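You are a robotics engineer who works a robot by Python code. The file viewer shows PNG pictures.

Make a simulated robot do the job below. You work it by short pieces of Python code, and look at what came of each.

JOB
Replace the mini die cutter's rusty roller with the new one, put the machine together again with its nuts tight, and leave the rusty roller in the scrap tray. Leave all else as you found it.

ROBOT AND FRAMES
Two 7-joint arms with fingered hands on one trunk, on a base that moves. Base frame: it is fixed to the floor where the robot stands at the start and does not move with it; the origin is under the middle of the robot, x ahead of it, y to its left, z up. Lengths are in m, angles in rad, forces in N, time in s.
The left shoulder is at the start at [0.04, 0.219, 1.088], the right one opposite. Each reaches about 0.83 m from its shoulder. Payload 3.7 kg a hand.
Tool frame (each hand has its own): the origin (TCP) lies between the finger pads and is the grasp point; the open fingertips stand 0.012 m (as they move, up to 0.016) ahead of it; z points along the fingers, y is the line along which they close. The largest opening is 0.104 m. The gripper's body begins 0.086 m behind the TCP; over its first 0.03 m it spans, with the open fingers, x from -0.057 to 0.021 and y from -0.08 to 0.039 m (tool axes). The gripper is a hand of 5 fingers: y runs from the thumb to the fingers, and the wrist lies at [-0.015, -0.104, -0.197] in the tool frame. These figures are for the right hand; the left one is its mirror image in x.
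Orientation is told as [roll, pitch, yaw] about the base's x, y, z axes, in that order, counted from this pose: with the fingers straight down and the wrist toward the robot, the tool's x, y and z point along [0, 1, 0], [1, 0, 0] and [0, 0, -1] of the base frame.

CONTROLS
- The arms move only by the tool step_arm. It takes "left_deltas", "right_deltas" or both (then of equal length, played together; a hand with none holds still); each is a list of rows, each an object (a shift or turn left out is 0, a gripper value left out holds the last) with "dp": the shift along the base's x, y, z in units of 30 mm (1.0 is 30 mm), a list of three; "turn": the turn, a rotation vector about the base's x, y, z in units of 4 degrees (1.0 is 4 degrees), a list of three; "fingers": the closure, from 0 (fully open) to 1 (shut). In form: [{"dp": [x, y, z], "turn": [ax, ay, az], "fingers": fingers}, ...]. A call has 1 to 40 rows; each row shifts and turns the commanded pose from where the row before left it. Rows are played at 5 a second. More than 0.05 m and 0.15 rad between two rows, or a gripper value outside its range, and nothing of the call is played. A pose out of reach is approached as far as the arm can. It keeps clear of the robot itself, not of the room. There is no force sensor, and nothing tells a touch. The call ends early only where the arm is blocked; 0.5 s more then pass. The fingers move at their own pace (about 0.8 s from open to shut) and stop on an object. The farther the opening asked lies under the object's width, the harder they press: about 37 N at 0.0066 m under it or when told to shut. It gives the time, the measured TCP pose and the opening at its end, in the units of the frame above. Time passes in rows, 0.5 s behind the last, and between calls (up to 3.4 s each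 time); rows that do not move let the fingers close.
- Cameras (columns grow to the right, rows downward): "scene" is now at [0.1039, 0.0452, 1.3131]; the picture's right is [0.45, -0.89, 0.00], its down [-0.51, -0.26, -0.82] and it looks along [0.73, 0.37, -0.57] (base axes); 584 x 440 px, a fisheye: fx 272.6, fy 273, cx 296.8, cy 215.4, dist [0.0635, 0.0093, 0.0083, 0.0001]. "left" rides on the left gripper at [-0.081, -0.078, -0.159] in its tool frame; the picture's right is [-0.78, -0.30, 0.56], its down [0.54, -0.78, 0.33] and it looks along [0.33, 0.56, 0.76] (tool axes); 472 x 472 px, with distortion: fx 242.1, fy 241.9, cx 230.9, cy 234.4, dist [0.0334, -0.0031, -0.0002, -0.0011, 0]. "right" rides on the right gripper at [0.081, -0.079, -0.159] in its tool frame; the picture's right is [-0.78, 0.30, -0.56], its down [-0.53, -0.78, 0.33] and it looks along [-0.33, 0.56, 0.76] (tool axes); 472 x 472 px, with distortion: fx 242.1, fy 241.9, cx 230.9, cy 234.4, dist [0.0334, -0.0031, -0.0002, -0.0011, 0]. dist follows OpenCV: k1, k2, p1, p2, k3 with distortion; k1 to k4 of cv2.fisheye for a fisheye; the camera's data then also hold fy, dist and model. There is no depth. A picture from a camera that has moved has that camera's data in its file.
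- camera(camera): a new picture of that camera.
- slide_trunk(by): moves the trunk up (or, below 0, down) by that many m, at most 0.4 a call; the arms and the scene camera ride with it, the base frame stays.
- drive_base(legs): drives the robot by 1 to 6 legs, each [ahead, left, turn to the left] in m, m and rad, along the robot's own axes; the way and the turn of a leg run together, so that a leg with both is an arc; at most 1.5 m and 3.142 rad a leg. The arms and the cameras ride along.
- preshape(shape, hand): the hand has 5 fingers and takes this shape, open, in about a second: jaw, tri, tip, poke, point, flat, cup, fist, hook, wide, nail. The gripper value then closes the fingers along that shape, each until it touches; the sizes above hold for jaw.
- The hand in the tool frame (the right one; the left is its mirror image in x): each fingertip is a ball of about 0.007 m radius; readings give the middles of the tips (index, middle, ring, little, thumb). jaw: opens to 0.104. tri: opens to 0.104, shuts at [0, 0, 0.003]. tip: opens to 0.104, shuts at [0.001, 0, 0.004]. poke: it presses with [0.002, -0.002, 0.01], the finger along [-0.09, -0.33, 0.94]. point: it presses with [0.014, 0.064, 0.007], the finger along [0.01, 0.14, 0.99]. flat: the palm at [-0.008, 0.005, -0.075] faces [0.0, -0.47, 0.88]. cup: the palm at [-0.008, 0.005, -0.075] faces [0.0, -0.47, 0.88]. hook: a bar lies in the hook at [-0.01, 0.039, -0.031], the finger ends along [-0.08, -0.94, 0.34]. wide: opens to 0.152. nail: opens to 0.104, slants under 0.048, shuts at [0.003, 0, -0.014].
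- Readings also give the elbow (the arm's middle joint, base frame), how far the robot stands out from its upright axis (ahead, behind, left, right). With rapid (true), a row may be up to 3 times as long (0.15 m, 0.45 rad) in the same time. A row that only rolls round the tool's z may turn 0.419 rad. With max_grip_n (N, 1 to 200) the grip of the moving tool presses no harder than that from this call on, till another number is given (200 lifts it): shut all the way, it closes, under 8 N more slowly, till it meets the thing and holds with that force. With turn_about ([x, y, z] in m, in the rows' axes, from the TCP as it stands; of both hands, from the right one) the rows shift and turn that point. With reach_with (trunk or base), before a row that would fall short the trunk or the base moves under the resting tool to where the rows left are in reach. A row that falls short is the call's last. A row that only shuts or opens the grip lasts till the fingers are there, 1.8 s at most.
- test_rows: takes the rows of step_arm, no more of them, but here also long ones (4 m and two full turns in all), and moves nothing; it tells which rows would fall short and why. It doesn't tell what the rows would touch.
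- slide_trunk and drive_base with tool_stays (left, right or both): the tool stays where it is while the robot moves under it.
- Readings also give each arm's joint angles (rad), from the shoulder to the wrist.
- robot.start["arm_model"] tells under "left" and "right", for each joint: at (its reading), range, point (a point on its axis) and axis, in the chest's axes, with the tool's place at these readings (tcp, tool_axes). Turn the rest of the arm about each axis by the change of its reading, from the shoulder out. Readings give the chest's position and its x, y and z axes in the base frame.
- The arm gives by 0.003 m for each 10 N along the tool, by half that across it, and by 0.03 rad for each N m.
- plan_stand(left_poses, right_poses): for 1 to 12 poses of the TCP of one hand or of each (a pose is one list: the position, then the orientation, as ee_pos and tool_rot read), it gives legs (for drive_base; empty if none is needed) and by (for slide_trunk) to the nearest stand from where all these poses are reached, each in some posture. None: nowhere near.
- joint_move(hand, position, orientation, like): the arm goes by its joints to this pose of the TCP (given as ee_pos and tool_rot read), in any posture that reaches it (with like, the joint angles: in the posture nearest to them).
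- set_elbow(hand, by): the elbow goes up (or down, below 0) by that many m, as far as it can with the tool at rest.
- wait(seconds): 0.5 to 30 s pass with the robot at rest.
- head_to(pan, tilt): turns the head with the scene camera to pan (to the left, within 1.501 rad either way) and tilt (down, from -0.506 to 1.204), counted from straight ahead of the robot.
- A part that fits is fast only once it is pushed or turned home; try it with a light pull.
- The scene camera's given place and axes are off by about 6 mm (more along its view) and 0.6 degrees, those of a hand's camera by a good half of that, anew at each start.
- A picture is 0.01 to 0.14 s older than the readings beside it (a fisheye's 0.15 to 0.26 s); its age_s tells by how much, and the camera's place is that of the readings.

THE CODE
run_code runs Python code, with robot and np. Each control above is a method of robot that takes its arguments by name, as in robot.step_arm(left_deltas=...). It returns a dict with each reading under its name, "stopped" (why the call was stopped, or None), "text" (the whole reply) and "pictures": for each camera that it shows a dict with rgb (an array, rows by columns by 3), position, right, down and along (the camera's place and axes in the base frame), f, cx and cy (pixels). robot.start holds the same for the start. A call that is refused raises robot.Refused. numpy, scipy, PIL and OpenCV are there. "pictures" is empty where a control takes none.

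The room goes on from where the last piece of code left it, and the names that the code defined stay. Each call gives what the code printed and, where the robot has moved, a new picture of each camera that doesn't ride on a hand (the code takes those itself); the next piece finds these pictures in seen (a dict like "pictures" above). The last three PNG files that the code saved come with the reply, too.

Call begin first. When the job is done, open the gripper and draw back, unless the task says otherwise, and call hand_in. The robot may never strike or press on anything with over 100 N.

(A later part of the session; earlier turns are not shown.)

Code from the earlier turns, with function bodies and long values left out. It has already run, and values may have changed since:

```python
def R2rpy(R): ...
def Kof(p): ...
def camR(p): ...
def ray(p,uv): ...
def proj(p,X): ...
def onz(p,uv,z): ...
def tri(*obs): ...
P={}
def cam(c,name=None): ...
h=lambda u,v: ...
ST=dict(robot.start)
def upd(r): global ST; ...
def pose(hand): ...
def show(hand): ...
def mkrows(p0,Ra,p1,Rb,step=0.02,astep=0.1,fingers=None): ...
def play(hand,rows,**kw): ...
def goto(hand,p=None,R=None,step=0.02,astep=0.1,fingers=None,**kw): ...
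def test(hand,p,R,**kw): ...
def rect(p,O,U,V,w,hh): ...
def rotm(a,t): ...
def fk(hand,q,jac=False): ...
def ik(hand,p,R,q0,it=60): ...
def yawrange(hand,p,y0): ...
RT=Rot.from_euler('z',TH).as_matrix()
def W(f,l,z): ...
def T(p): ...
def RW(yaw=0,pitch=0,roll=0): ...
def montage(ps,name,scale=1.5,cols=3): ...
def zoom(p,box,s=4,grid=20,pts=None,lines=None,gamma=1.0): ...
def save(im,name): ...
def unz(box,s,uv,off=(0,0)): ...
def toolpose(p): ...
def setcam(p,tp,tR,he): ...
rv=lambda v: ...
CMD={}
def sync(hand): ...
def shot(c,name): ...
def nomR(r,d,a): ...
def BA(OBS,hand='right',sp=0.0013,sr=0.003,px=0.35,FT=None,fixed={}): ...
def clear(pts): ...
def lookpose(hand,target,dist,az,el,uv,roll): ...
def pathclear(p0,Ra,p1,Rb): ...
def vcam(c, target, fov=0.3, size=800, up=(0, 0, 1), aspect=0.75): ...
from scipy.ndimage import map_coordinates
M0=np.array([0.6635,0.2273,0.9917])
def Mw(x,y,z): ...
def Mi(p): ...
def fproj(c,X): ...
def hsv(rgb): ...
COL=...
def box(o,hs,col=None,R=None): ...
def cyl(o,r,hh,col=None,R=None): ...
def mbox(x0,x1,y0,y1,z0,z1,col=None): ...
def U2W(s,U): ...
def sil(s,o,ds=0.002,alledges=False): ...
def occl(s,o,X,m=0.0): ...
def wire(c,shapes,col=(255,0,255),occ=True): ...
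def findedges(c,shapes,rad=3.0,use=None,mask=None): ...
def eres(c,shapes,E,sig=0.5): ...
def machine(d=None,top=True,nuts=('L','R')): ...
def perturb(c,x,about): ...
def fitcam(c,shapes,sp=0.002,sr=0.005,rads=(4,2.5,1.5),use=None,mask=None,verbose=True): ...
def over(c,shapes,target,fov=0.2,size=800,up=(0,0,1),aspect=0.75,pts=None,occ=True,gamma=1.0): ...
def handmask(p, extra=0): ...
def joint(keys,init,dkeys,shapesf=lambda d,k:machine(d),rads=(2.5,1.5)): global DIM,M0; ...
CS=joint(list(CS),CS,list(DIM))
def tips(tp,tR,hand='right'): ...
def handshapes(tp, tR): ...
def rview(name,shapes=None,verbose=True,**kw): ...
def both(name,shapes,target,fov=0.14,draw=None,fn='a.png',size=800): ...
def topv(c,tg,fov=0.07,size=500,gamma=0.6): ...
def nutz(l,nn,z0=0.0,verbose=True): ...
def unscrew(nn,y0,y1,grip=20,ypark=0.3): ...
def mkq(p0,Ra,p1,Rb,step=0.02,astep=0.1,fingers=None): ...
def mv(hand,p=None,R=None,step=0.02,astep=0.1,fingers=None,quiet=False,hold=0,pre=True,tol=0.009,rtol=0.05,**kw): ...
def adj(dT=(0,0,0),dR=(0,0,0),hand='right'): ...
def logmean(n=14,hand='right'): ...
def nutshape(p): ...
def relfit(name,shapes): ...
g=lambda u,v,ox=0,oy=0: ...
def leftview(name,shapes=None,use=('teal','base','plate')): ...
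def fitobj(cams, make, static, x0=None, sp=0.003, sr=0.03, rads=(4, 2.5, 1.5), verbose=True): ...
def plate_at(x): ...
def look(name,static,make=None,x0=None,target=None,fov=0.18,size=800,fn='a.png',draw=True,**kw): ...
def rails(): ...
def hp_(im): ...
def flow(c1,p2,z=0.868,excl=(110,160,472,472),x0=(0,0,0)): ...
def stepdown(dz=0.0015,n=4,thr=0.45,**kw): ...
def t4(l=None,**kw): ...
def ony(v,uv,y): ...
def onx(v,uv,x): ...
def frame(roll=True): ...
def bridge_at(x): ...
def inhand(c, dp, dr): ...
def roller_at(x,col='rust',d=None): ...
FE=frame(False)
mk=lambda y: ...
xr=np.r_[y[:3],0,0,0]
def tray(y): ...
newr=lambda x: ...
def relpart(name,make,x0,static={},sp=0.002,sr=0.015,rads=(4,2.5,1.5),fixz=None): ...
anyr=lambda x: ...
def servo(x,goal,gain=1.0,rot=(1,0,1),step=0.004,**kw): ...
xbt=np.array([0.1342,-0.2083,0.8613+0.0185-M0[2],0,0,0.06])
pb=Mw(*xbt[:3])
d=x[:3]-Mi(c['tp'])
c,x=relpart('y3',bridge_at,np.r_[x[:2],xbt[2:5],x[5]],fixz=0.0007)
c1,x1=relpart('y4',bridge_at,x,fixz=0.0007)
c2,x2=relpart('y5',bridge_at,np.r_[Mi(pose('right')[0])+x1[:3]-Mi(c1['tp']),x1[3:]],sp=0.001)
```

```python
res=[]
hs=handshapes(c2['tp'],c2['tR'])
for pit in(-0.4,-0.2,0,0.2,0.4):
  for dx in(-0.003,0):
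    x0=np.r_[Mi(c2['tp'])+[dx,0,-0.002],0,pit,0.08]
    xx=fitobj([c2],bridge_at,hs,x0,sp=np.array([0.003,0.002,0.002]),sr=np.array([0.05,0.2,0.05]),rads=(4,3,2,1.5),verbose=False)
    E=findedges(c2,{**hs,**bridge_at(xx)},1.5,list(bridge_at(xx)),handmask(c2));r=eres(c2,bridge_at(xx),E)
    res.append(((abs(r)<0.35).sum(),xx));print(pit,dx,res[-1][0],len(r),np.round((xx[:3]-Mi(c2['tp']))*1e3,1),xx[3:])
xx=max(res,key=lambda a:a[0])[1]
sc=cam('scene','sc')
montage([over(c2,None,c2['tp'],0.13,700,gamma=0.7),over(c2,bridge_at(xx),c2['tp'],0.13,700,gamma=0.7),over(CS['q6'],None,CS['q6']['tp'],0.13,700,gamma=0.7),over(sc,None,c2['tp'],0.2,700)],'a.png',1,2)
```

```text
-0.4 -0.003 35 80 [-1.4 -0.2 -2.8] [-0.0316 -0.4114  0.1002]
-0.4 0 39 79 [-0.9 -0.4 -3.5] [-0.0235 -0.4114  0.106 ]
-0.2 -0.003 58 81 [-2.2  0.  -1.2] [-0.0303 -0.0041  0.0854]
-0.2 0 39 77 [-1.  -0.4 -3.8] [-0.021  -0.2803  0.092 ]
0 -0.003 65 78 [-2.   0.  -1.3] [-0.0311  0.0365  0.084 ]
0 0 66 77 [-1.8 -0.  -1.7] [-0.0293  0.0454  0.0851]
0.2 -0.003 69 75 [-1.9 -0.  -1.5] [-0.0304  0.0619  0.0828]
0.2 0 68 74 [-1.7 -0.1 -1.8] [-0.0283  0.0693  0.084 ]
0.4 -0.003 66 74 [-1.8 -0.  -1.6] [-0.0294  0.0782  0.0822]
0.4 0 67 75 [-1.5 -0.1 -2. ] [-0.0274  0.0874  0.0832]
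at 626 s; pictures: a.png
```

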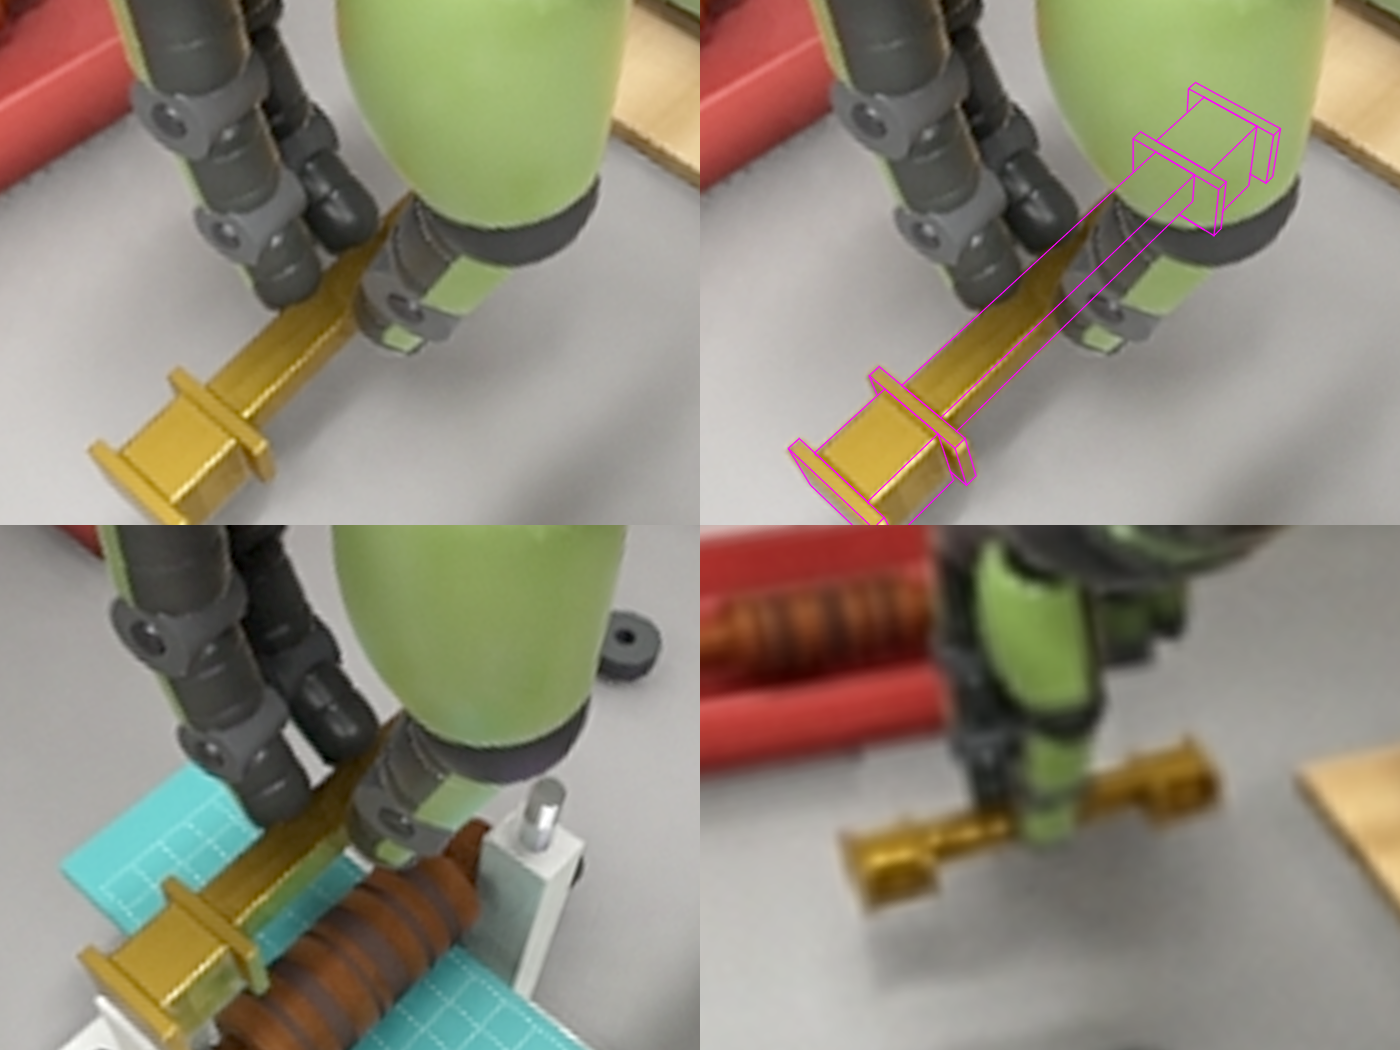

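```python
p0=CMD['right'][0].copy()
mv('right',[p0[0],p0[1],0.886],step=0.01)
mv('right',[p0[0],p0[1],0.8805],step=0.002)
mv('right',fingers=0.75,hold=2)
xs=np.r_[Mi(pose('right')[0])[:2]+[-0.002,0],xbt[2],0,0,0.085]
c,x=relpart('y6',bridge_at,xs,fixz=0.0007,sr=0.03)
mv('right',CMD['right'][0]+[0,0,0.012],step=0.004)
c2,x2=relpart('y7',bridge_at,x,fixz=0.0007,sr=0.03)
montage([over(c,bridge_at(x),c['tp'],0.15,700),over(c2,bridge_at(x2),c2['tp'],0.15,700)],'a.png',1,2)
```

```text
right M [ 134.9 -207.4 -106.1] err mm [-0.5  1.  -0.2] rot err [-0.002 -0.002 -0.002] w 0.0014
right M [ 134.7 -207.6 -110.5] err mm [-0.7  0.9  0.8] rot err [-0.002 -0.003 -0.002] w 0.0014
right M [ 134.3 -208.6 -111.5] err mm [-1.1 -0.1 -0.2] rot err [-0.002 -0.002 -0.002] w 0.0268
obj mm [ 132.1 -207.9 -111.6] rot [0.0014 0.     0.0809] n [97] rms 0.31 sd [0.4 0.2 0.6 3.9 4.  6.4]
  part - tcp mm [-2.3  0.6 -0.1] hand rpy [-0.002 -0.002  0.052]
right M [ 134.4 -208.8  -98.4] err mm [-1.  -0.3  0.9] rot err [-0.002 -0.002 -0.002] w 0.0268
obj mm [ 133.  -208.1 -111.1] rot [0.0027 0.0001 0.0818] n [92] rms 0.32 sd [0.4 0.2 0.7 3.9 4.  6.7]
  part - tcp mm [ -1.4   0.7 -12.7] hand rpy [-0.002 -0.002  0.052]
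at 631 s; pictures: scene, a.png
```

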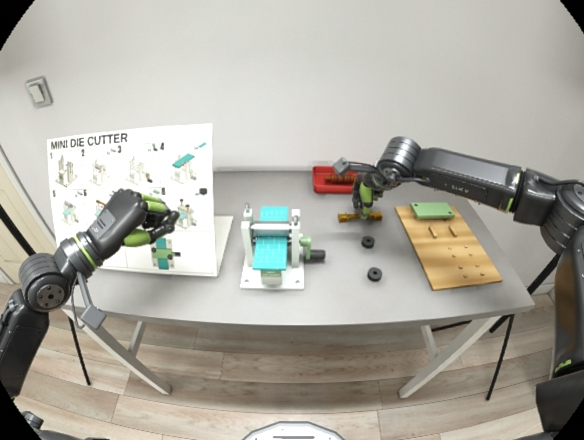

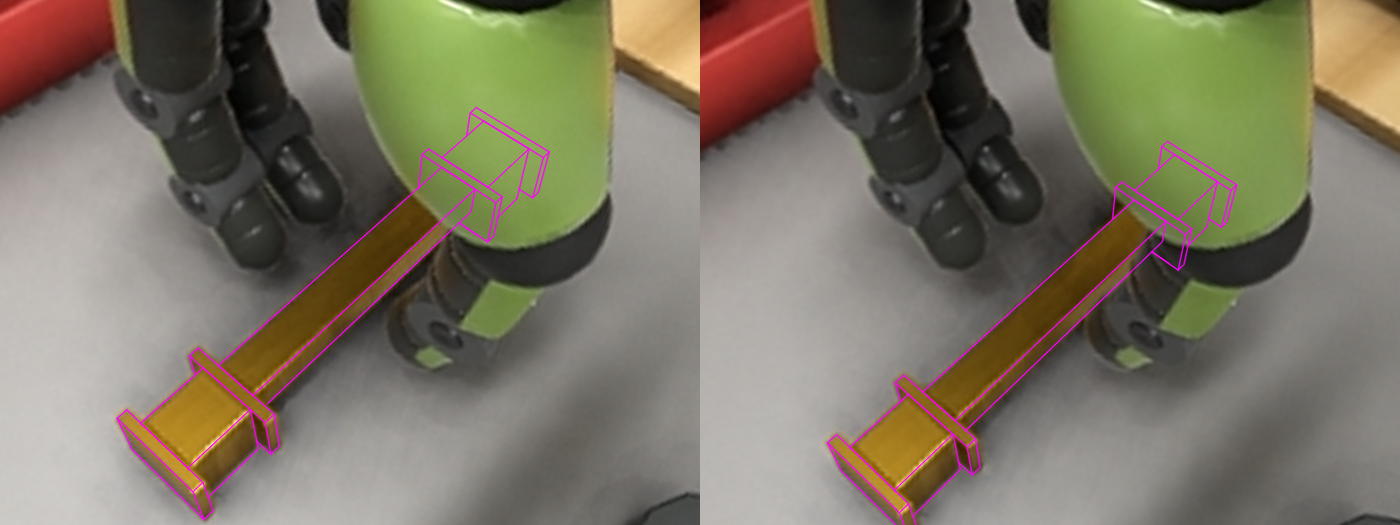

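```python
p0=CMD['right'][0].copy()
mv('right',np.r_[(p0+W(-0.001,0.0005,0))[:2],0.8785],RW(0.06),step=0.004)
c,x=relpart('y8',bridge_at,np.r_[x2[:2],xbt[2],0,0,0.082],fixz=0.0007,sr=0.03)
mv('right',fingers=1.0,hold=3,max_grip_n=18);print(ST['right_fingertips'])
mv('right',CMD['right'][0]+[0,0,0.008],step=0.003)
mv('right',CMD['right'][0]+[0,0,0.02],step=0.012)
c2=rview('y9')
def refit(cams,make,static,x0,pits=(-0.1,0,0.1),dxs=(-0.002,0,0.002)):
    res=[]
    for pit in pits:
        for dx in dxs:
            xx=fitobj(cams,make,static,np.array(x0)+[dx,0,0,0,pit,0],sp=0.002,sr=np.array([0.04,0.1,0.04]),rads=(3,2,1.5),verbose=False)
            sc_=0
            for q in cams:
                E=findedges(q,{**static,**make(xx)},1.5,list(make(xx)),handmask(q));sc_+=(abs(eres(q,make(xx),E))<0.35).sum()
            res.append((sc_,xx))
    res.sort(key=lambda a:-a[0]);print([(int(a),np.round(b[4],3)) for a,b in res[:5]]);return res[0][1]
xx=refit([c2],bridge_at,handshapes(c2['tp'],c2['tR']),np.r_[Mi(c2['tp'])+[-0.001,0,0.001],0,0,0.082]);print(np.round((xx[:3]-Mi(c2['tp']))*1e3,1),xx[3:],ST['right_fingertips'])
montage([over(c2,None,c2['tp'],0.15,700,gamma=0.7),over(c2,bridge_at(xx),c2['tp'],0.15,700,gamma=0.7)],'a.png',1,2)
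```

```text
right M [ 133.3 -206.9 -112.1] err mm [-0.9  1.   1.3] rot err [-0.004 -0.     0.   ] w 0.0268
obj mm [ 133.1 -207.  -111.5] rot [0.0014 0.0001 0.0799] n [97] rms 0.33 sd [0.4 0.2 0.7 3.9 4.  6.7]
  part - tcp mm [-0.2 -0.   0.6] hand rpy [-0.004  0.     0.06 ]
right M [ 133.4 -206.7 -111.8] err mm [-0.9  1.2  1.6] rot err [-0.002  0.     0.002] w 0.005
[[0.0076, 0.0068, 0.0045], [-0.0095, 0.0074, 0.0037], [-0.0252, -0.0058, -0.0641], [-0.0365, -0.0058, -0.0687], [-0.0004, -0.0112, 0.0019]]
right M [ 133.5 -208.2 -105.4] err mm [-0.8 -0.2 -0.1] rot err [-0.002  0.     0.   ] w 0.0049
right M [ 131.7 -207.5  -85.4] err mm [-2.6  0.4 -0.2] rot err [-0.002  0.     0.   ] w 0.0049
[(70, np.float64(0.017)), (69, np.float64(0.023)), (69, np.float64(0.03)), (69, np.float64(0.055)), (69, np.float64(0.053))]
[-2.8 -0.9  2.7] [0.0392 0.017  0.0348] [[0.0076, 0.0068, 0.0045], [-0.0095, 0.0074, 0.0037], [-0.0256, -0.0054, -0.0648], [-0.0363, -0.006, -0.0704], [-0.0004, -0.0112, 0.0019]]
at 636 s; pictures: scene, a.png
```

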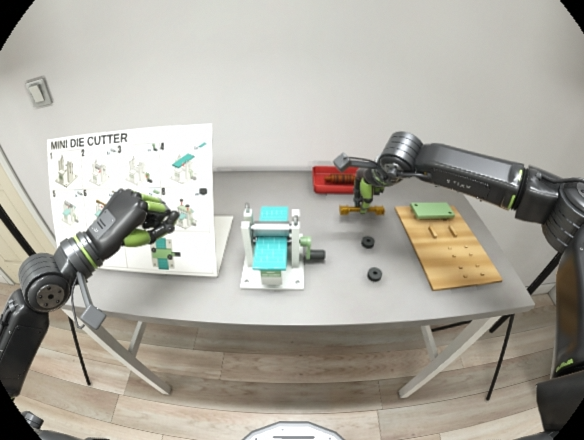

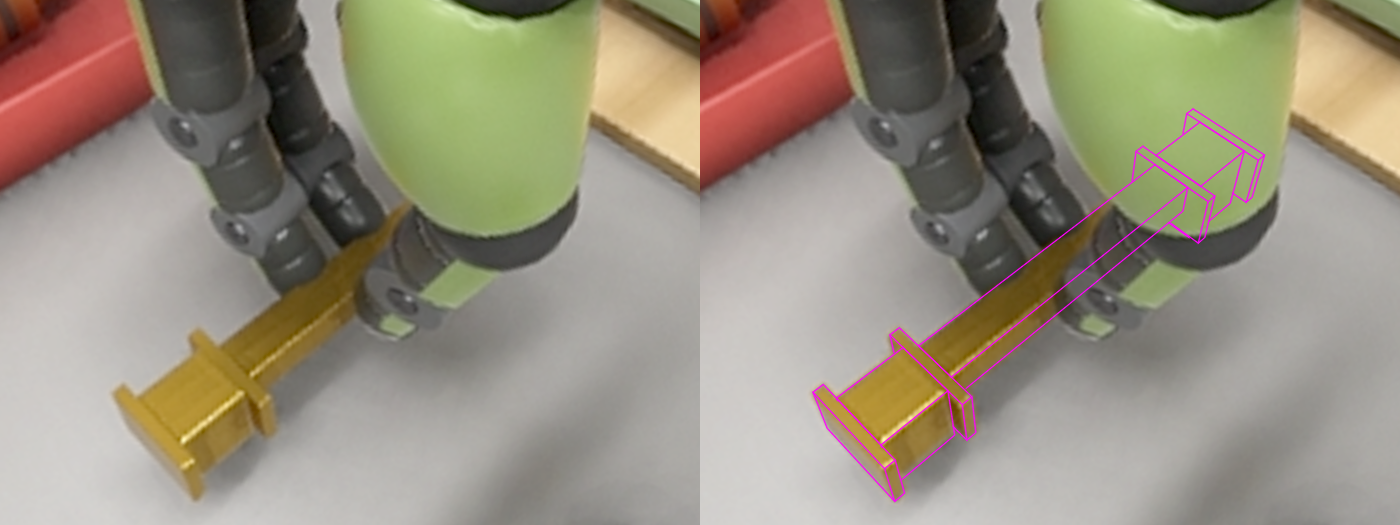

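```python
mv('right',W(0.78,0.04,1.03),RW(0.025),step=0.02)
mv('right',Mw(0.002,0.0,0.04),RW(0.025),step=0.015)
FR_=frame()
def look2(name,static,make,x0,**kw):
    occ={k:dict(v,col=None) for k,v in make(np.array(x0,float)).items()}
    c=rview(name,{**static,**occ});hs=handshapes(c['tp'],c['tR']);l=leftview('L'+name,{**static,**occ,**hs})
    x0=np.array(x0,float)
    x=refit([c,l],make,{**static,**hs},x0,**kw);print('part',np.round(x[:3]*1e3,1),x[3:],'part - tcp',np.round((x[:3]-Mi(c['tp']))*1e3,1));return c,l,x
c,l,x=look2('z0',FR_,bridge_at,np.r_[Mi(pose('right')[0])+[-0.002,-0.0007,0.002],0.02,0.02,0])
montage([over(q,bridge_at(x),Mw(0,0,0.015),0.15,800,gamma=0.8) for q in(c,l)],'a.png',1,2)
```

```text
right M [ 114.6 -184.1   39.3] err mm [-0.6  2.7  1.2] rot err [-0.002  0.     0.003] w 0.005
right M [ 1.3  0.7 41.7] err mm [-0.7  0.6  1.8] rot err [-0.002  0.     0.003] w 0.005
fit dT mm [ 1.3  1.5 -1.1] dR [ 0.0001  0.0002 -0.0003] n [('teal', 138), ('base', 114)] rms 0.23 sd [0.2  0.22 0.36]
  tcp M mm [ 2.5  2.1 40.6] rpy [-0.0019  0.0002  0.0277] vis-cmd [0.5 2.  0.7]
[(109, np.float64(-0.005)), (108, np.float64(0.002)), (105, np.float64(-0.012)), (105, np.float64(0.018)), (104, np.float64(-0.009))]
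part [ 0.4  0.8 42.6] [ 0.0233 -0.0051  0.0091] part - tcp [-2.2 -1.3  1.9]
at 641 s; pictures: scene, a.png
```

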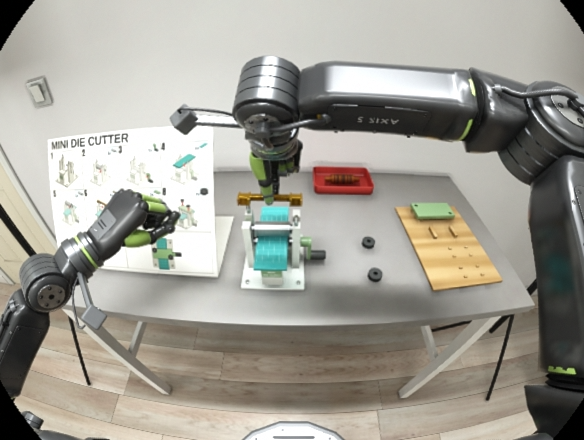

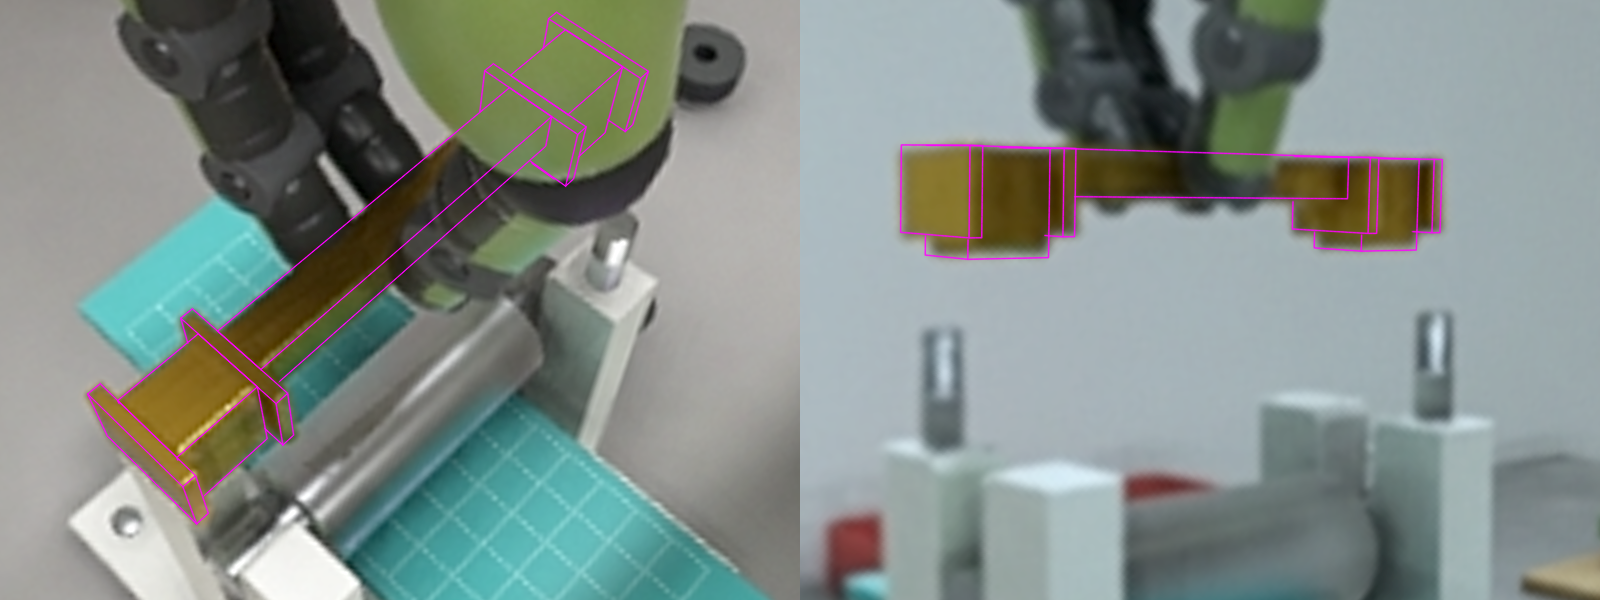

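```python
kw=dict(fov=0.15,target=Mw(0,0,-0.002),rads=(2.5,2,1.5),sr=np.array([0.03,0.02,0.03]))
servo(x,[0,0,0.02,0,0,0])
c,l,x=look('z1',FR_,bridge_at,[0,0,0.02,0,0,0],fn=None,**kw)
servo(x,[0,0,0.0105,0,0,0],gain=0.7,rot=(1,0,1),step=0.003)
c,l,x=look('z2',FR_,bridge_at,[0,0,0.0105,0,0,0],**kw)
```

```text
right M [ 0.8  0.1 18.1] err mm [-0.7  0.8  0.7] rot err [0.002 0.004 0.007] w 0.005
fit dT mm [ 1.4  0.  -0.7] dR [-0.0006  0.     -0.0007] n [('teal', 137), ('base', 115)] rms 0.22 sd [0.16 0.19 0.3 ]
  tcp M mm [ 2.2  0.1 17.4] rpy [-0.0216  0.0051  0.0223] vis-cmd [0.7 0.8 0. ]
obj mm [-0.1 -0.9 20. ] rot [0.0011 0.0132 0.009 ] n [56, 80] rms 0.42 sd [ 0.4  0.2  0.2  5.3 16.2  7.6]
  part - tcp mm [-2.3 -1.   2.6]
right M [ 1.5 -0.1  8.1] err mm [-0.1  0.   0.3] rot err [0.    0.002 0.002] w 0.0045
fit dT mm [ 0.4  0.1 -0.6] dR [-0.0004  0.001   0.0002] n [('teal', 135), ('base', 116)] rms 0.22 sd [0.15 0.18 0.29]
  tcp M mm [ 1.9 -0.   7.5] rpy [-0.0244  0.004   0.0122] vis-cmd [ 0.3  0.1 -0.3]
obj mm [ 0.4 -1.6  9. ] rot [ 0.0178 -0.0027 -0.02  ] n [27, 65] rms 0.53 sd [ 0.7  0.4  0.3  7.2 18.6 16.9]
  part - tcp mm [-1.5 -1.6  1.5]
at 644 s; pictures: scene, a.png
```

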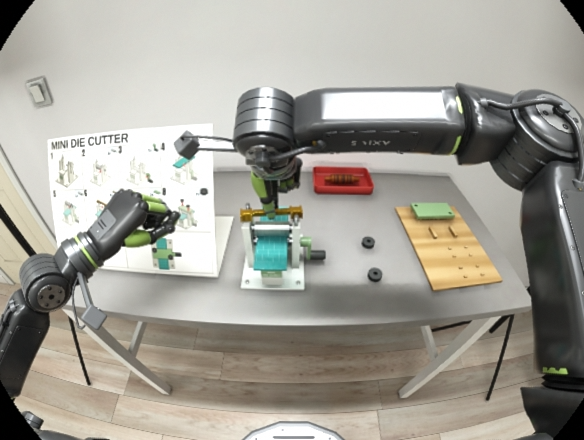

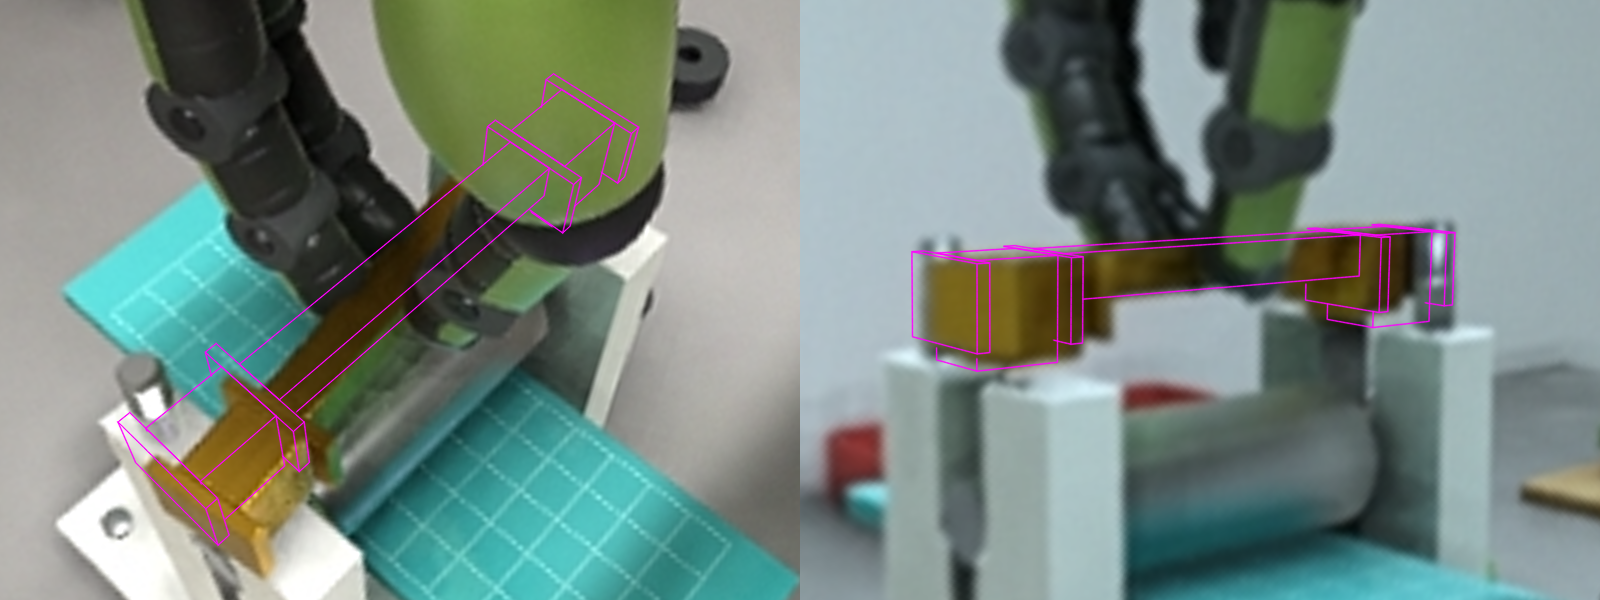

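```python
print(ST['right_fingertips']);print(P['z1']['state']['right_fingertips'],P['z0']['state']['right_fingertips'])
hs=handshapes(c['tp'],c['tR'])
def refit(cams,make,static,x0,pits=(-0.1,0,0.1),dxs=(-0.002,0,0.002),yaws=(0,)):
    res=[]
    for pit in pits:
        for dx in dxs:
          for yw in yaws:
            xx=fitobj(cams,make,static,np.array(x0)+[dx,0,0,0,pit,yw],sp=0.002,sr=np.array([0.04,0.1,0.04]),rads=(3,2,1.5),verbose=False)
            sc_=0
            for q in cams:
                E=findedges(q,{**static,**make(xx)},1.5,list(make(xx)),handmask(q));sc_+=(abs(eres(q,make(xx),E))<0.35).sum()
            res.append((sc_,xx))
    res.sort(key=lambda a:-a[0]);print([(int(a),np.round(b[3:],3).tolist()) for a,b in res[:3]]);return res[0][1]
x=refit([c,l],bridge_at,{**FR_,**hs},[0,0,0.0105,0,0,0],pits=(0,),yaws=(0.1,0.15,0.2,0.25));print(x,(x[:3]-Mi(c['tp']))*1e3)
montage([over(q,bridge_at(x),Mw(0,0,-0.002),0.15,700,gamma=0.8) for q in(c,l)]+[over(CS[k],None,Mw(0,0,0.008),0.15,700,gamma=0.8) for k in('z1','Lz1')],'a.png',1,2)
```

```text
[[0.0074, 0.0076, 0.0043], [-0.0066, 0.0091, 0.0039], [-0.0256, -0.0054, -0.0648], [-0.0363, -0.006, -0.0704], [-0.0012, -0.0128, 0.002]]
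[[0.0076, 0.0068, 0.0045], [-0.0095, 0.0074, 0.0037], [-0.0256, -0.0054, -0.0648], [-0.0363, -0.006, -0.0704], [-0.0008, -0.0115, 0.0019]] [[0.0076, 0.0068, 0.0045], [-0.0095, 0.0074, 0.0037], [-0.0256, -0.0054, -0.0648], [-0.0363, -0.006, -0.0704], [-0.0008, -0.0115, 0.0019]]
[(75, [-0.016, 0.036, 0.1]), (74, [-0.014, 0.029, 0.105]), (73, [-0.015, 0.037, 0.103])]
[-0.0012  0.      0.0096 -0.0159  0.0358  0.0996] [-3.1295  0.0128  2.1471]
at 644 s; pictures: a.png
```

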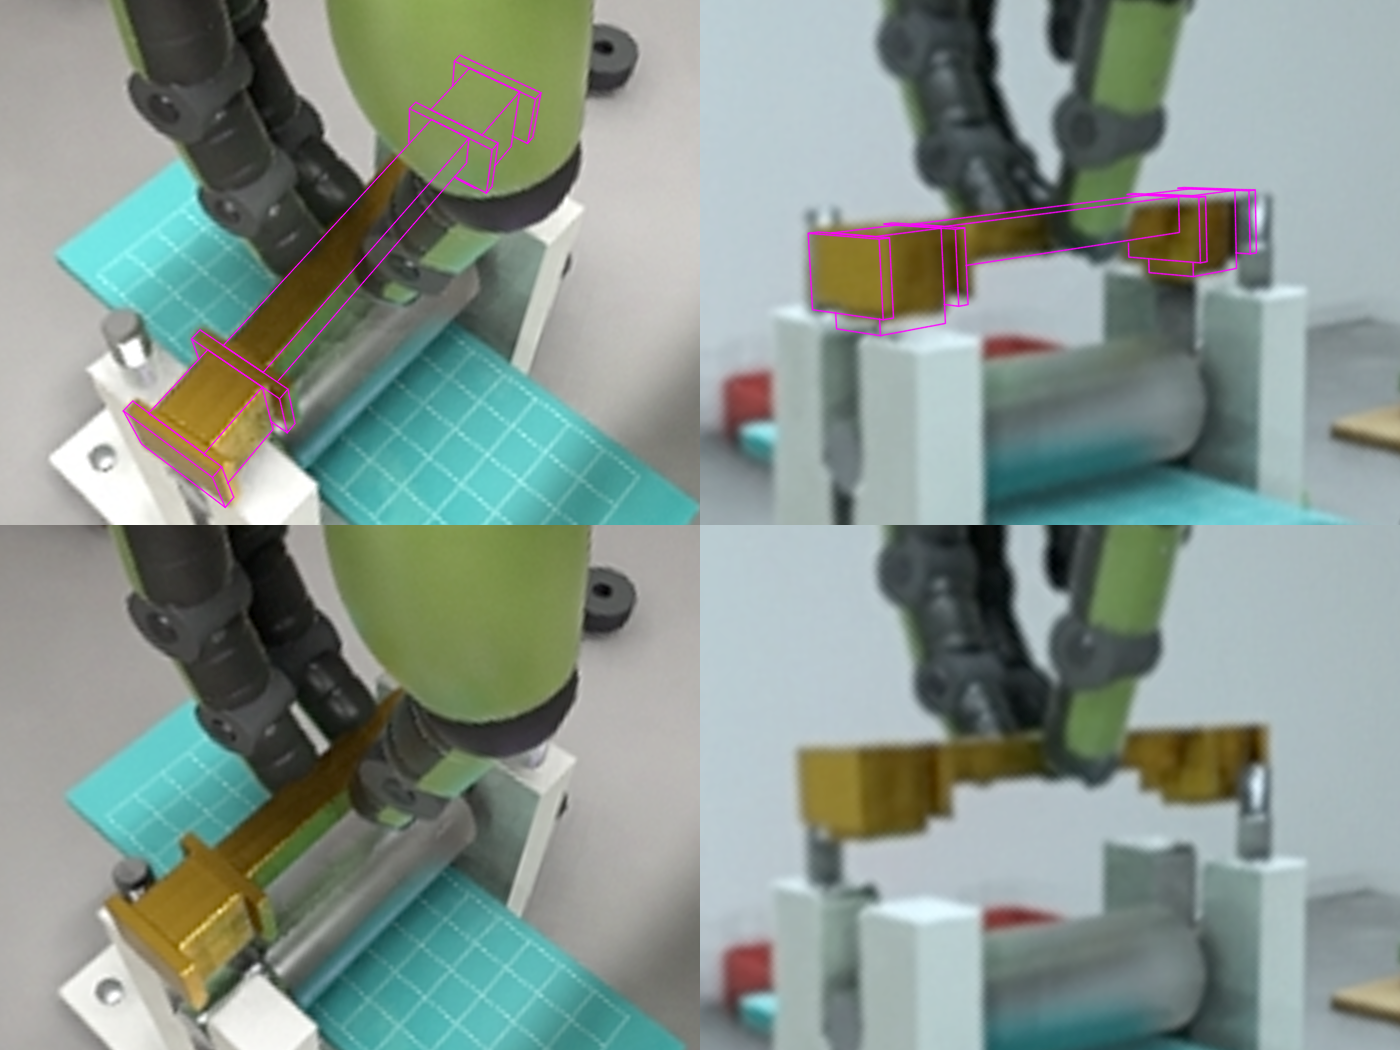

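```python
mv('right',CMD['right'][0]+[0,0,0.008],step=0.003)
def look2(name,static,make,x0,**kw):
    occ={k:dict(v,col=None) for k,v in make(np.array(x0,float)).items()}
    c=rview(name,{**static,**occ},verbose=False);hs=handshapes(c['tp'],c['tR']);l=leftview('L'+name,{**static,**occ,**hs})
    x=refit([c,l],make,{**static,**hs},np.array(x0,float),**kw);print('part',np.round(x[:3]*1e3,1),x[3:],'part - tcp',np.round((x[:3]-Mi(c['tp']))*1e3,1),'hand rpy',R2rpy(RT.T@c['tR']),[ST['right_fingertips'][i][:2] for i in(0,1,4)]);return c,l,x
c,l,x=look2('z3',FR_,bridge_at,[-0.001,0,0.018,0,0,0],pits=(0,),yaws=(0,0.06,0.12,0.18))
upd(robot.wait(seconds=4))
c,l,x=look2('z4',FR_,bridge_at,np.r_[x[:3],0,0,0],pits=(0,),yaws=(0,0.06,0.12,0.18))
montage([over(q,bridge_at(x),Mw(0,0,0.005),0.15,800,gamma=0.8) for q in(c,l)],'a.png',1,2)
```

```text
right M [-0.4  0.3 16.5] err mm [-2.   0.4  0.6] rot err [0.    0.002 0.002] w 0.0046
[(87, [0.01, -0.002, 0.059]), (87, [0.01, -0.004, 0.063]), (85, [0.015, -0.009, 0.095])]
part [-1.7  0.1 17.9] [ 0.0096 -0.0024  0.0595] part - tcp [-3.  -0.1  2.6] hand rpy [-0.0242  0.0036  0.0121] [[0.0074, 0.0076], [-0.0076, 0.0072], [0.0006, -0.012]]
[(88, [0.003, 0.003, -0.004]), (88, [0.004, -0.002, 0.003]), (87, [0.004, -0.001, -0.0])]
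part [-1.9  0.3 18.2] [ 0.0034  0.0031 -0.0041] part - tcp [-2.8  0.6  2.5] hand rpy [-0.0243  0.0038  0.0122] [[0.0086, 0.0086], [-0.0076, 0.0072], [0.0013, -0.0114]]
at 650 s; pictures: scene, a.png
```

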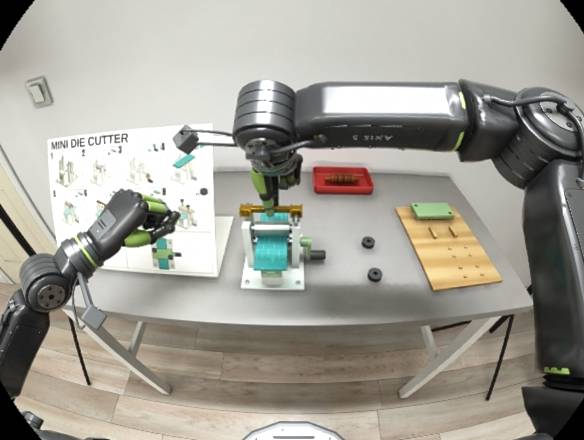

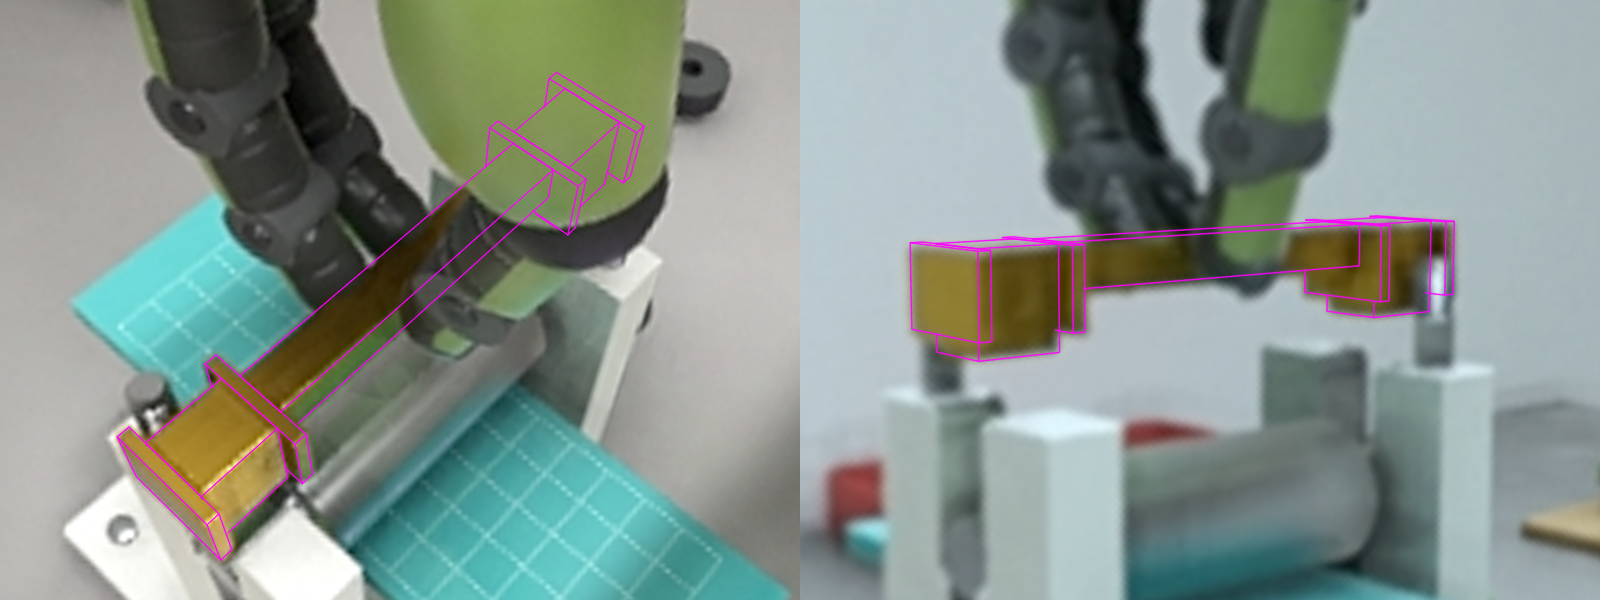

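```python
def quick(xprev,yaws=(0,-0.05,0.05)):
    c=rview('qk',{**FR_,**{k:dict(v,col=None) for k,v in bridge_at(xprev).items()}},verbose=False);hs=handshapes(c['tp'],c['tR']);res=[]
    for yw in yaws:
        xx=fitobj([c],bridge_at,{**FR_,**hs},np.array(xprev)+[0,0,0,0,0,yw],sp=np.array([0.001,0.001,0.0003]),sr=np.array([0.005,0.03,0.04]),rads=(3,2,1.5),verbose=False)
        E=findedges(c,{**FR_,**hs,**bridge_at(xx)},1.5,list(bridge_at(xx)),handmask(c));res.append(((abs(eres(c,bridge_at(xx),E))<0.35).sum(),xx))
    return max(res,key=lambda a:a[0])
xq=x.copy()
for i in range(10):
    upd(robot.wait(seconds=0.6));s_,xx=quick(np.r_[xq[:5],xq[5]]);xq[5]=xx[5]
    print(ST['time_s'],s_,np.round(xx[:3]*1e3,1),xx[3:],ST['right_gripper_width'],[ST['right_fingertips'][i][:2] for i in(0,1,4)])
```

```text
650.4 43 [-2.2  0.8 18.2] [ 0.0036  0.0018 -0.0664] 0.0045 [[0.0086, 0.0086], [-0.007, 0.0068], [0.0024, -0.012]]
651.0 48 [-2.2  0.7 18.2] [ 0.004   0.0023 -0.0691] 0.0045 [[0.0086, 0.0086], [-0.007, 0.0068], [0.0024, -0.012]]
651.6 56 [-1.7 -0.  18.2] [ 0.0031 -0.001  -0.0819] 0.0052 [[0.0092, 0.0092], [-0.0105, 0.0073], [0.0026, -0.0112]]
652.2 53 [-1.6  0.2 18.2] [ 0.0037  0.0033 -0.0741] 0.0049 [[0.0092, 0.0092], [-0.0104, 0.0069], [0.0026, -0.0112]]
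652.8 45 [-1.7 -0.1 18.2] [ 0.0042  0.0042 -0.0637] 0.0049 [[0.0092, 0.0092], [-0.0093, 0.0078], [0.001, -0.0111]]
653.4 45 [-1.9 -0.1 18.2] [ 0.0037  0.0111 -0.0672] 0.0048 [[0.0092, 0.0092], [-0.0093, 0.0078], [0.0009, -0.0109]]
654.0 46 [-1.7 -0.4 18.2] [ 0.0041  0.0053 -0.0434] 0.0048 [[0.0092, 0.0092], [-0.0093, 0.0078], [-0.0004, -0.011]]
654.6 47 [-1.6 -0.4 18.2] [ 0.0042  0.004  -0.0409] 0.0048 [[0.0092, 0.0092], [-0.0093, 0.0078], [-0.0004, -0.011]]
655.2 47 [-1.6 -0.4 18.2] [ 0.0042  0.0031 -0.0406] 0.0048 [[0.0092, 0.0092], [-0.0093, 0.0078], [-0.0004, -0.011]]
655.8 47 [-1.6 -0.3 18.2] [ 0.0043  0.003  -0.0406] 0.0048 [[0.0092, 0.0092], [-0.0093, 0.0078], [-0.0004, -0.011]]
at 656 s; pictures: scene
```

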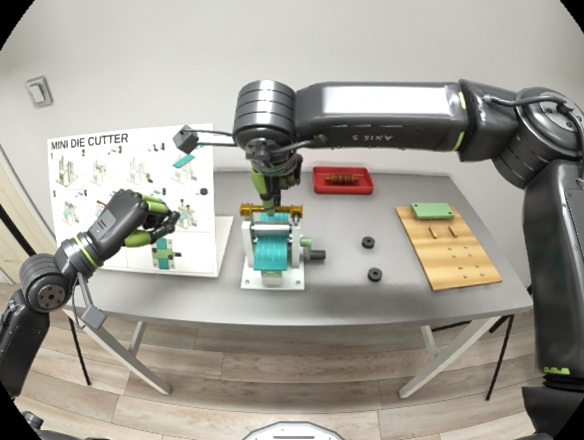

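```python
c,l,x=look2('z5',FR_,bridge_at,[-0.0016,0,0.018,0,0,-0.04],pits=(0,),dxs=(0,),yaws=(0,-0.04,0.04))
ok=False
for i in range(6):
    servo(x,[0,0,0.0108,0,0,0],gain=1.0 if i==0 else 0.7,rot=(0.7,0,1),step=0.004,quiet=True)
    c,l,x=look2('z6',FR_,bridge_at,[0,0,0.0108,0,0,0],pits=(0,),dxs=(0,),yaws=(0,-0.05,0.05,0.1))
    if abs(x[0])<0.0009 and abs(x[1])<0.0008 and abs(x[5])<0.018 and abs(x[3])<0.02: ok=True;break
print(ok)
if ok:
    servo(x,[0,0,0.0058,0,0,0],gain=0.5,rot=(0,0,0.5),step=0.0025)
    c,l,x=look2('z7',FR_,bridge_at,[0,0,0.0058,0,0,0],pits=(0,),dxs=(0,),yaws=(0,-0.04,0.04))
montage([over(q,bridge_at(x),Mw(0,0,-0.003),0.15,800,gamma=0.8) for q in(c,l)],'a.png',1,2)
```

```text
[(74, [0.007, 0.019, -0.042]), (73, [0.008, 0.016, -0.039]), (68, [0.007, 0.037, -0.049])]
part [-1.4 -0.5 17.8] [ 0.0067  0.0192 -0.0423] part - tcp [-2.3 -0.2  2.1] hand rpy [-0.0242  0.0038  0.0121] [[0.0092, 0.0092], [-0.0093, 0.0078], [-0.0004, -0.011]]
[(67, [0.001, -0.002, 0.059]), (64, [-0.005, 0.002, 0.062]), (58, [0.0, 0.01, 0.037])]
part [ 1.1 -0.3 10.9] [ 0.001  -0.0022  0.0593] part - tcp [-1.7 -0.9  2.3] hand rpy [-0.0279 -0.0017  0.0516] [[0.0083, 0.0079], [-0.0093, 0.0078], [-0.0011, -0.0106]]
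[(80, [0.025, 0.017, 0.015]), (72, [0.014, 0.014, 0.021]), (66, [-0.001, 0.084, -0.043])]
part [ 0.3 -0.6  9.4] [0.0253 0.0168 0.0146] part - tcp [-1.7 -1.   0.9] hand rpy [-0.0279  0.0041  0.0155] [[0.0083, 0.0079], [-0.0093, 0.0078], [-0.0011, -0.0106]]
[(83, [0.021, 0.046, 0.003]), (63, [-0.013, 0.084, -0.047]), (61, [-0.011, 0.037, 0.007])]
part [ 0.3 -0.6 10.6] [0.0211 0.0463 0.0029] part - tcp [-1.5 -1.2  0.6] hand rpy [-0.0397  0.0048  0.0029] [[0.0083, 0.0079], [-0.0093, 0.0078], [-0.0011, -0.0106]]
[(71, [0.014, 0.044, 0.006]), (71, [-0.021, 0.033, 0.013]), (65, [-0.027, 0.014, 0.031])]
part [ 0.5  0.2 11. ] [0.0136 0.044  0.0063] part - tcp [-1.3 -1.2  0.4] hand rpy [-0.051   0.0061  0.0013] [[0.0083, 0.0079], [-0.0093, 0.0078], [-0.0011, -0.0106]]
True
right M [-0.4  0.1  6.1] err mm [-1.7 -1.1  0.4] rot err [0.002 0.002 0.005] w 0.0044
[(65, [0.009, 0.083, 0.006]), (64, [0.006, 0.085, -0.003]), (60, [-0.0, 0.078, -0.01])]
part [ 0.3 -0.6  5.8] [0.0086 0.0826 0.0061] part - tcp [-1.2 -1.2  0.4] hand rpy [-0.0496  0.0048  0.0026] [[0.0083, 0.0079], [-0.0093, 0.0078], [-0.0011, -0.0106]]
at 660 s; pictures: scene, a.png
```

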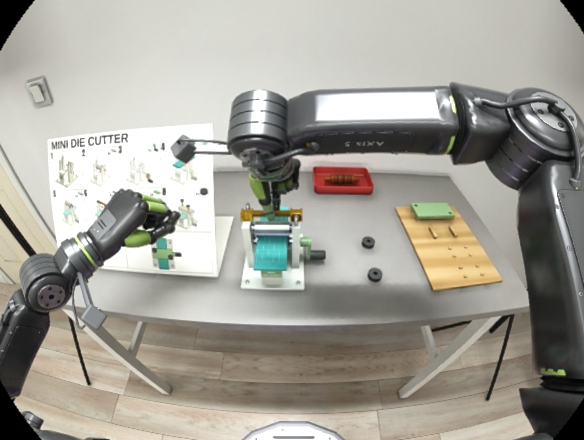

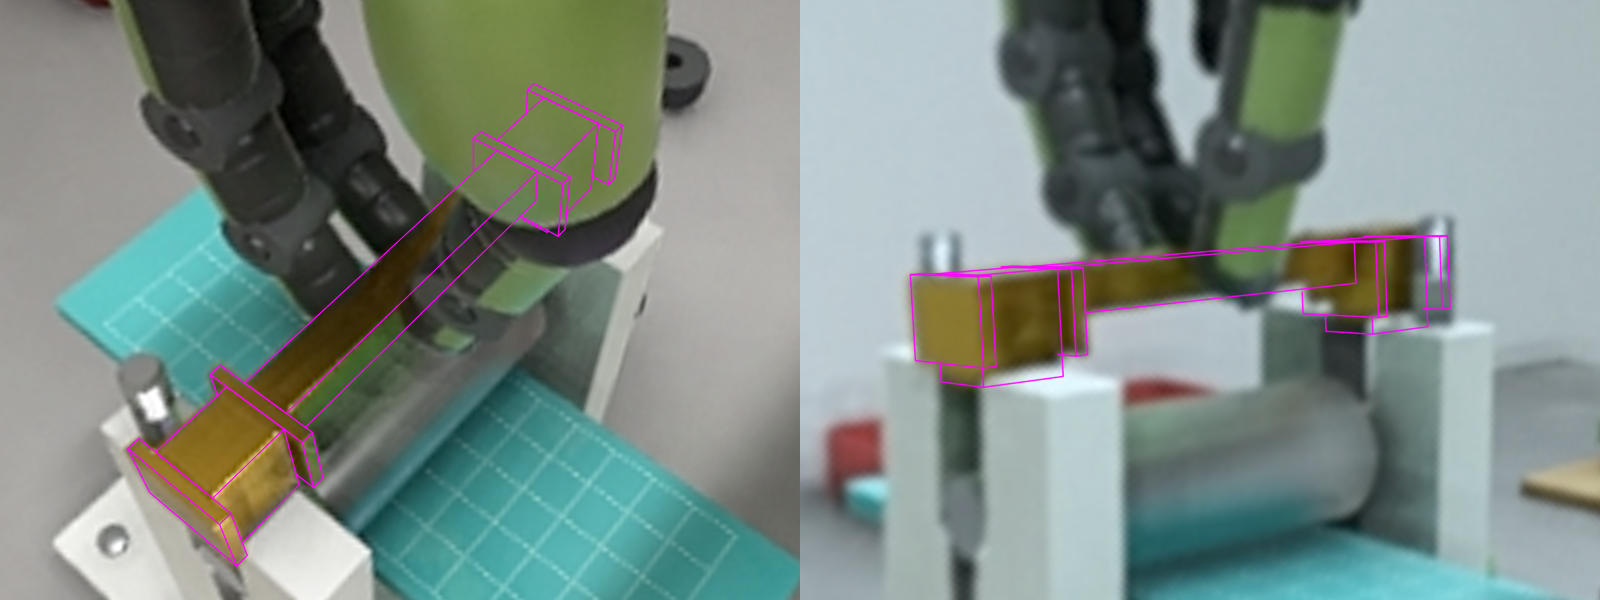

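```python
_fe0=findedges
def findedges(c,shapes,rad=3.0,use=None,mask=None):
    E=_fe0(c,shapes,rad,use,mask);out=[];im=c['rgb'].astype(float);o=c['position']
    for k,U,uv,n in E:
        s=shapes[k]
        if s['col']=='brass':
            # keep only points of the whole part's outline, with no brass just outside
            q=uv+2.2*n;px=np.stack([map_coordinates(im[...,ch],[q[:,1],q[:,0]],order=1) for ch in range(3)],-1)
            ok=~COL['brass'](hsv(px));qm=fproj(c,U2W(s,U))+1.2*n;far=o+ray(c,qm)*1.0
            for k2,s2 in shapes.items():
                if s2['col']=='brass': ok&=~occl(s2,o,far)
            if ok.any(): out.append((k,U[ok],uv[ok],n[ok]))
        else: out.append((k,U,uv,n))
    return out
COL['brass']=lambda h:(h[:,0]>14)&(h[:,0]<36)&(h[:,1]>85)
for k,z in(('z0',0.0426),('z1',0.02),('z4',0.018),('z5',0.018),('z6',0.012),('z7',0.007)):
    c,l=CS[k],CS['L'+k];xx=refit([c,l],bridge_at,{**FR_,**handshapes(c['tp'],c['tR'])},[0,0,z,0,0,0],pits=(0,),dxs=(-0.001,0.001),yaws=(0,-0.04))
    print(k,np.round(xx[:3]*1e3,1),xx[3:],'rel',np.round((xx[:3]-Mi(c['tp']))*1e3,1),xx[3:]-R2rpy(RT.T@c['tR']))
x=xx
montage([over(q,bridge_at(x),Mw(0,0,-0.003),0.15,800,gamma=0.8) for q in(c,l)],'a.png',1,2)
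```

```text
[(109, [0.023, 0.0, 0.011]), (109, [0.023, 0.004, 0.011]), (108, [0.023, 0.003, 0.011])]
z0 [ 0.4  0.9 42.6] [0.0231 0.0002 0.0107] rel [-2.1 -1.3  1.9] [ 0.025   0.0001 -0.0169]
[(74, [0.001, 0.051, 0.008]), (73, [0.001, 0.05, 0.003]), (71, [0.001, 0.049, 0.006])]
z1 [ 0.2 -0.9 19.8] [0.0008 0.0507 0.0079] rel [-2.  -1.   2.4] [ 0.0224  0.0456 -0.0143]
[(84, [0.005, 0.001, 0.002]), (83, [0.003, 0.004, 0.004]), (80, [0.003, 0.008, -0.002])]
z4 [-1.6  0.3 18.2] [0.0045 0.0007 0.0025] rel [-2.5  0.7  2.5] [ 0.0288 -0.0031 -0.0098]
[(74, [0.007, 0.017, -0.033]), (73, [0.007, 0.015, -0.036]), (73, [0.006, 0.026, -0.038])]
z5 [-1.1 -0.5 17.8] [ 0.007   0.0172 -0.0334] rel [-2.  -0.2  2.2] [ 0.0312  0.0133 -0.0455]
[(75, [-0.023, 0.036, -0.007]), (74, [-0.022, 0.035, 0.002]), (71, [-0.023, 0.041, -0.014])]
z6 [-0.2  0.7 12.7] [-0.023   0.0358 -0.0069] rel [-2.1 -0.8  2.1] [ 0.028   0.0297 -0.0082]
[(57, [-0.026, 0.065, -0.021]), (57, [-0.025, 0.065, -0.018]), (53, [-0.024, 0.064, -0.015])]
z7 [-0.8  0.   7.3] [-0.0259  0.0651 -0.0209] rel [-2.3 -0.6  1.9] [ 0.0237  0.0603 -0.0235]
at 660 s; pictures: a.png
```

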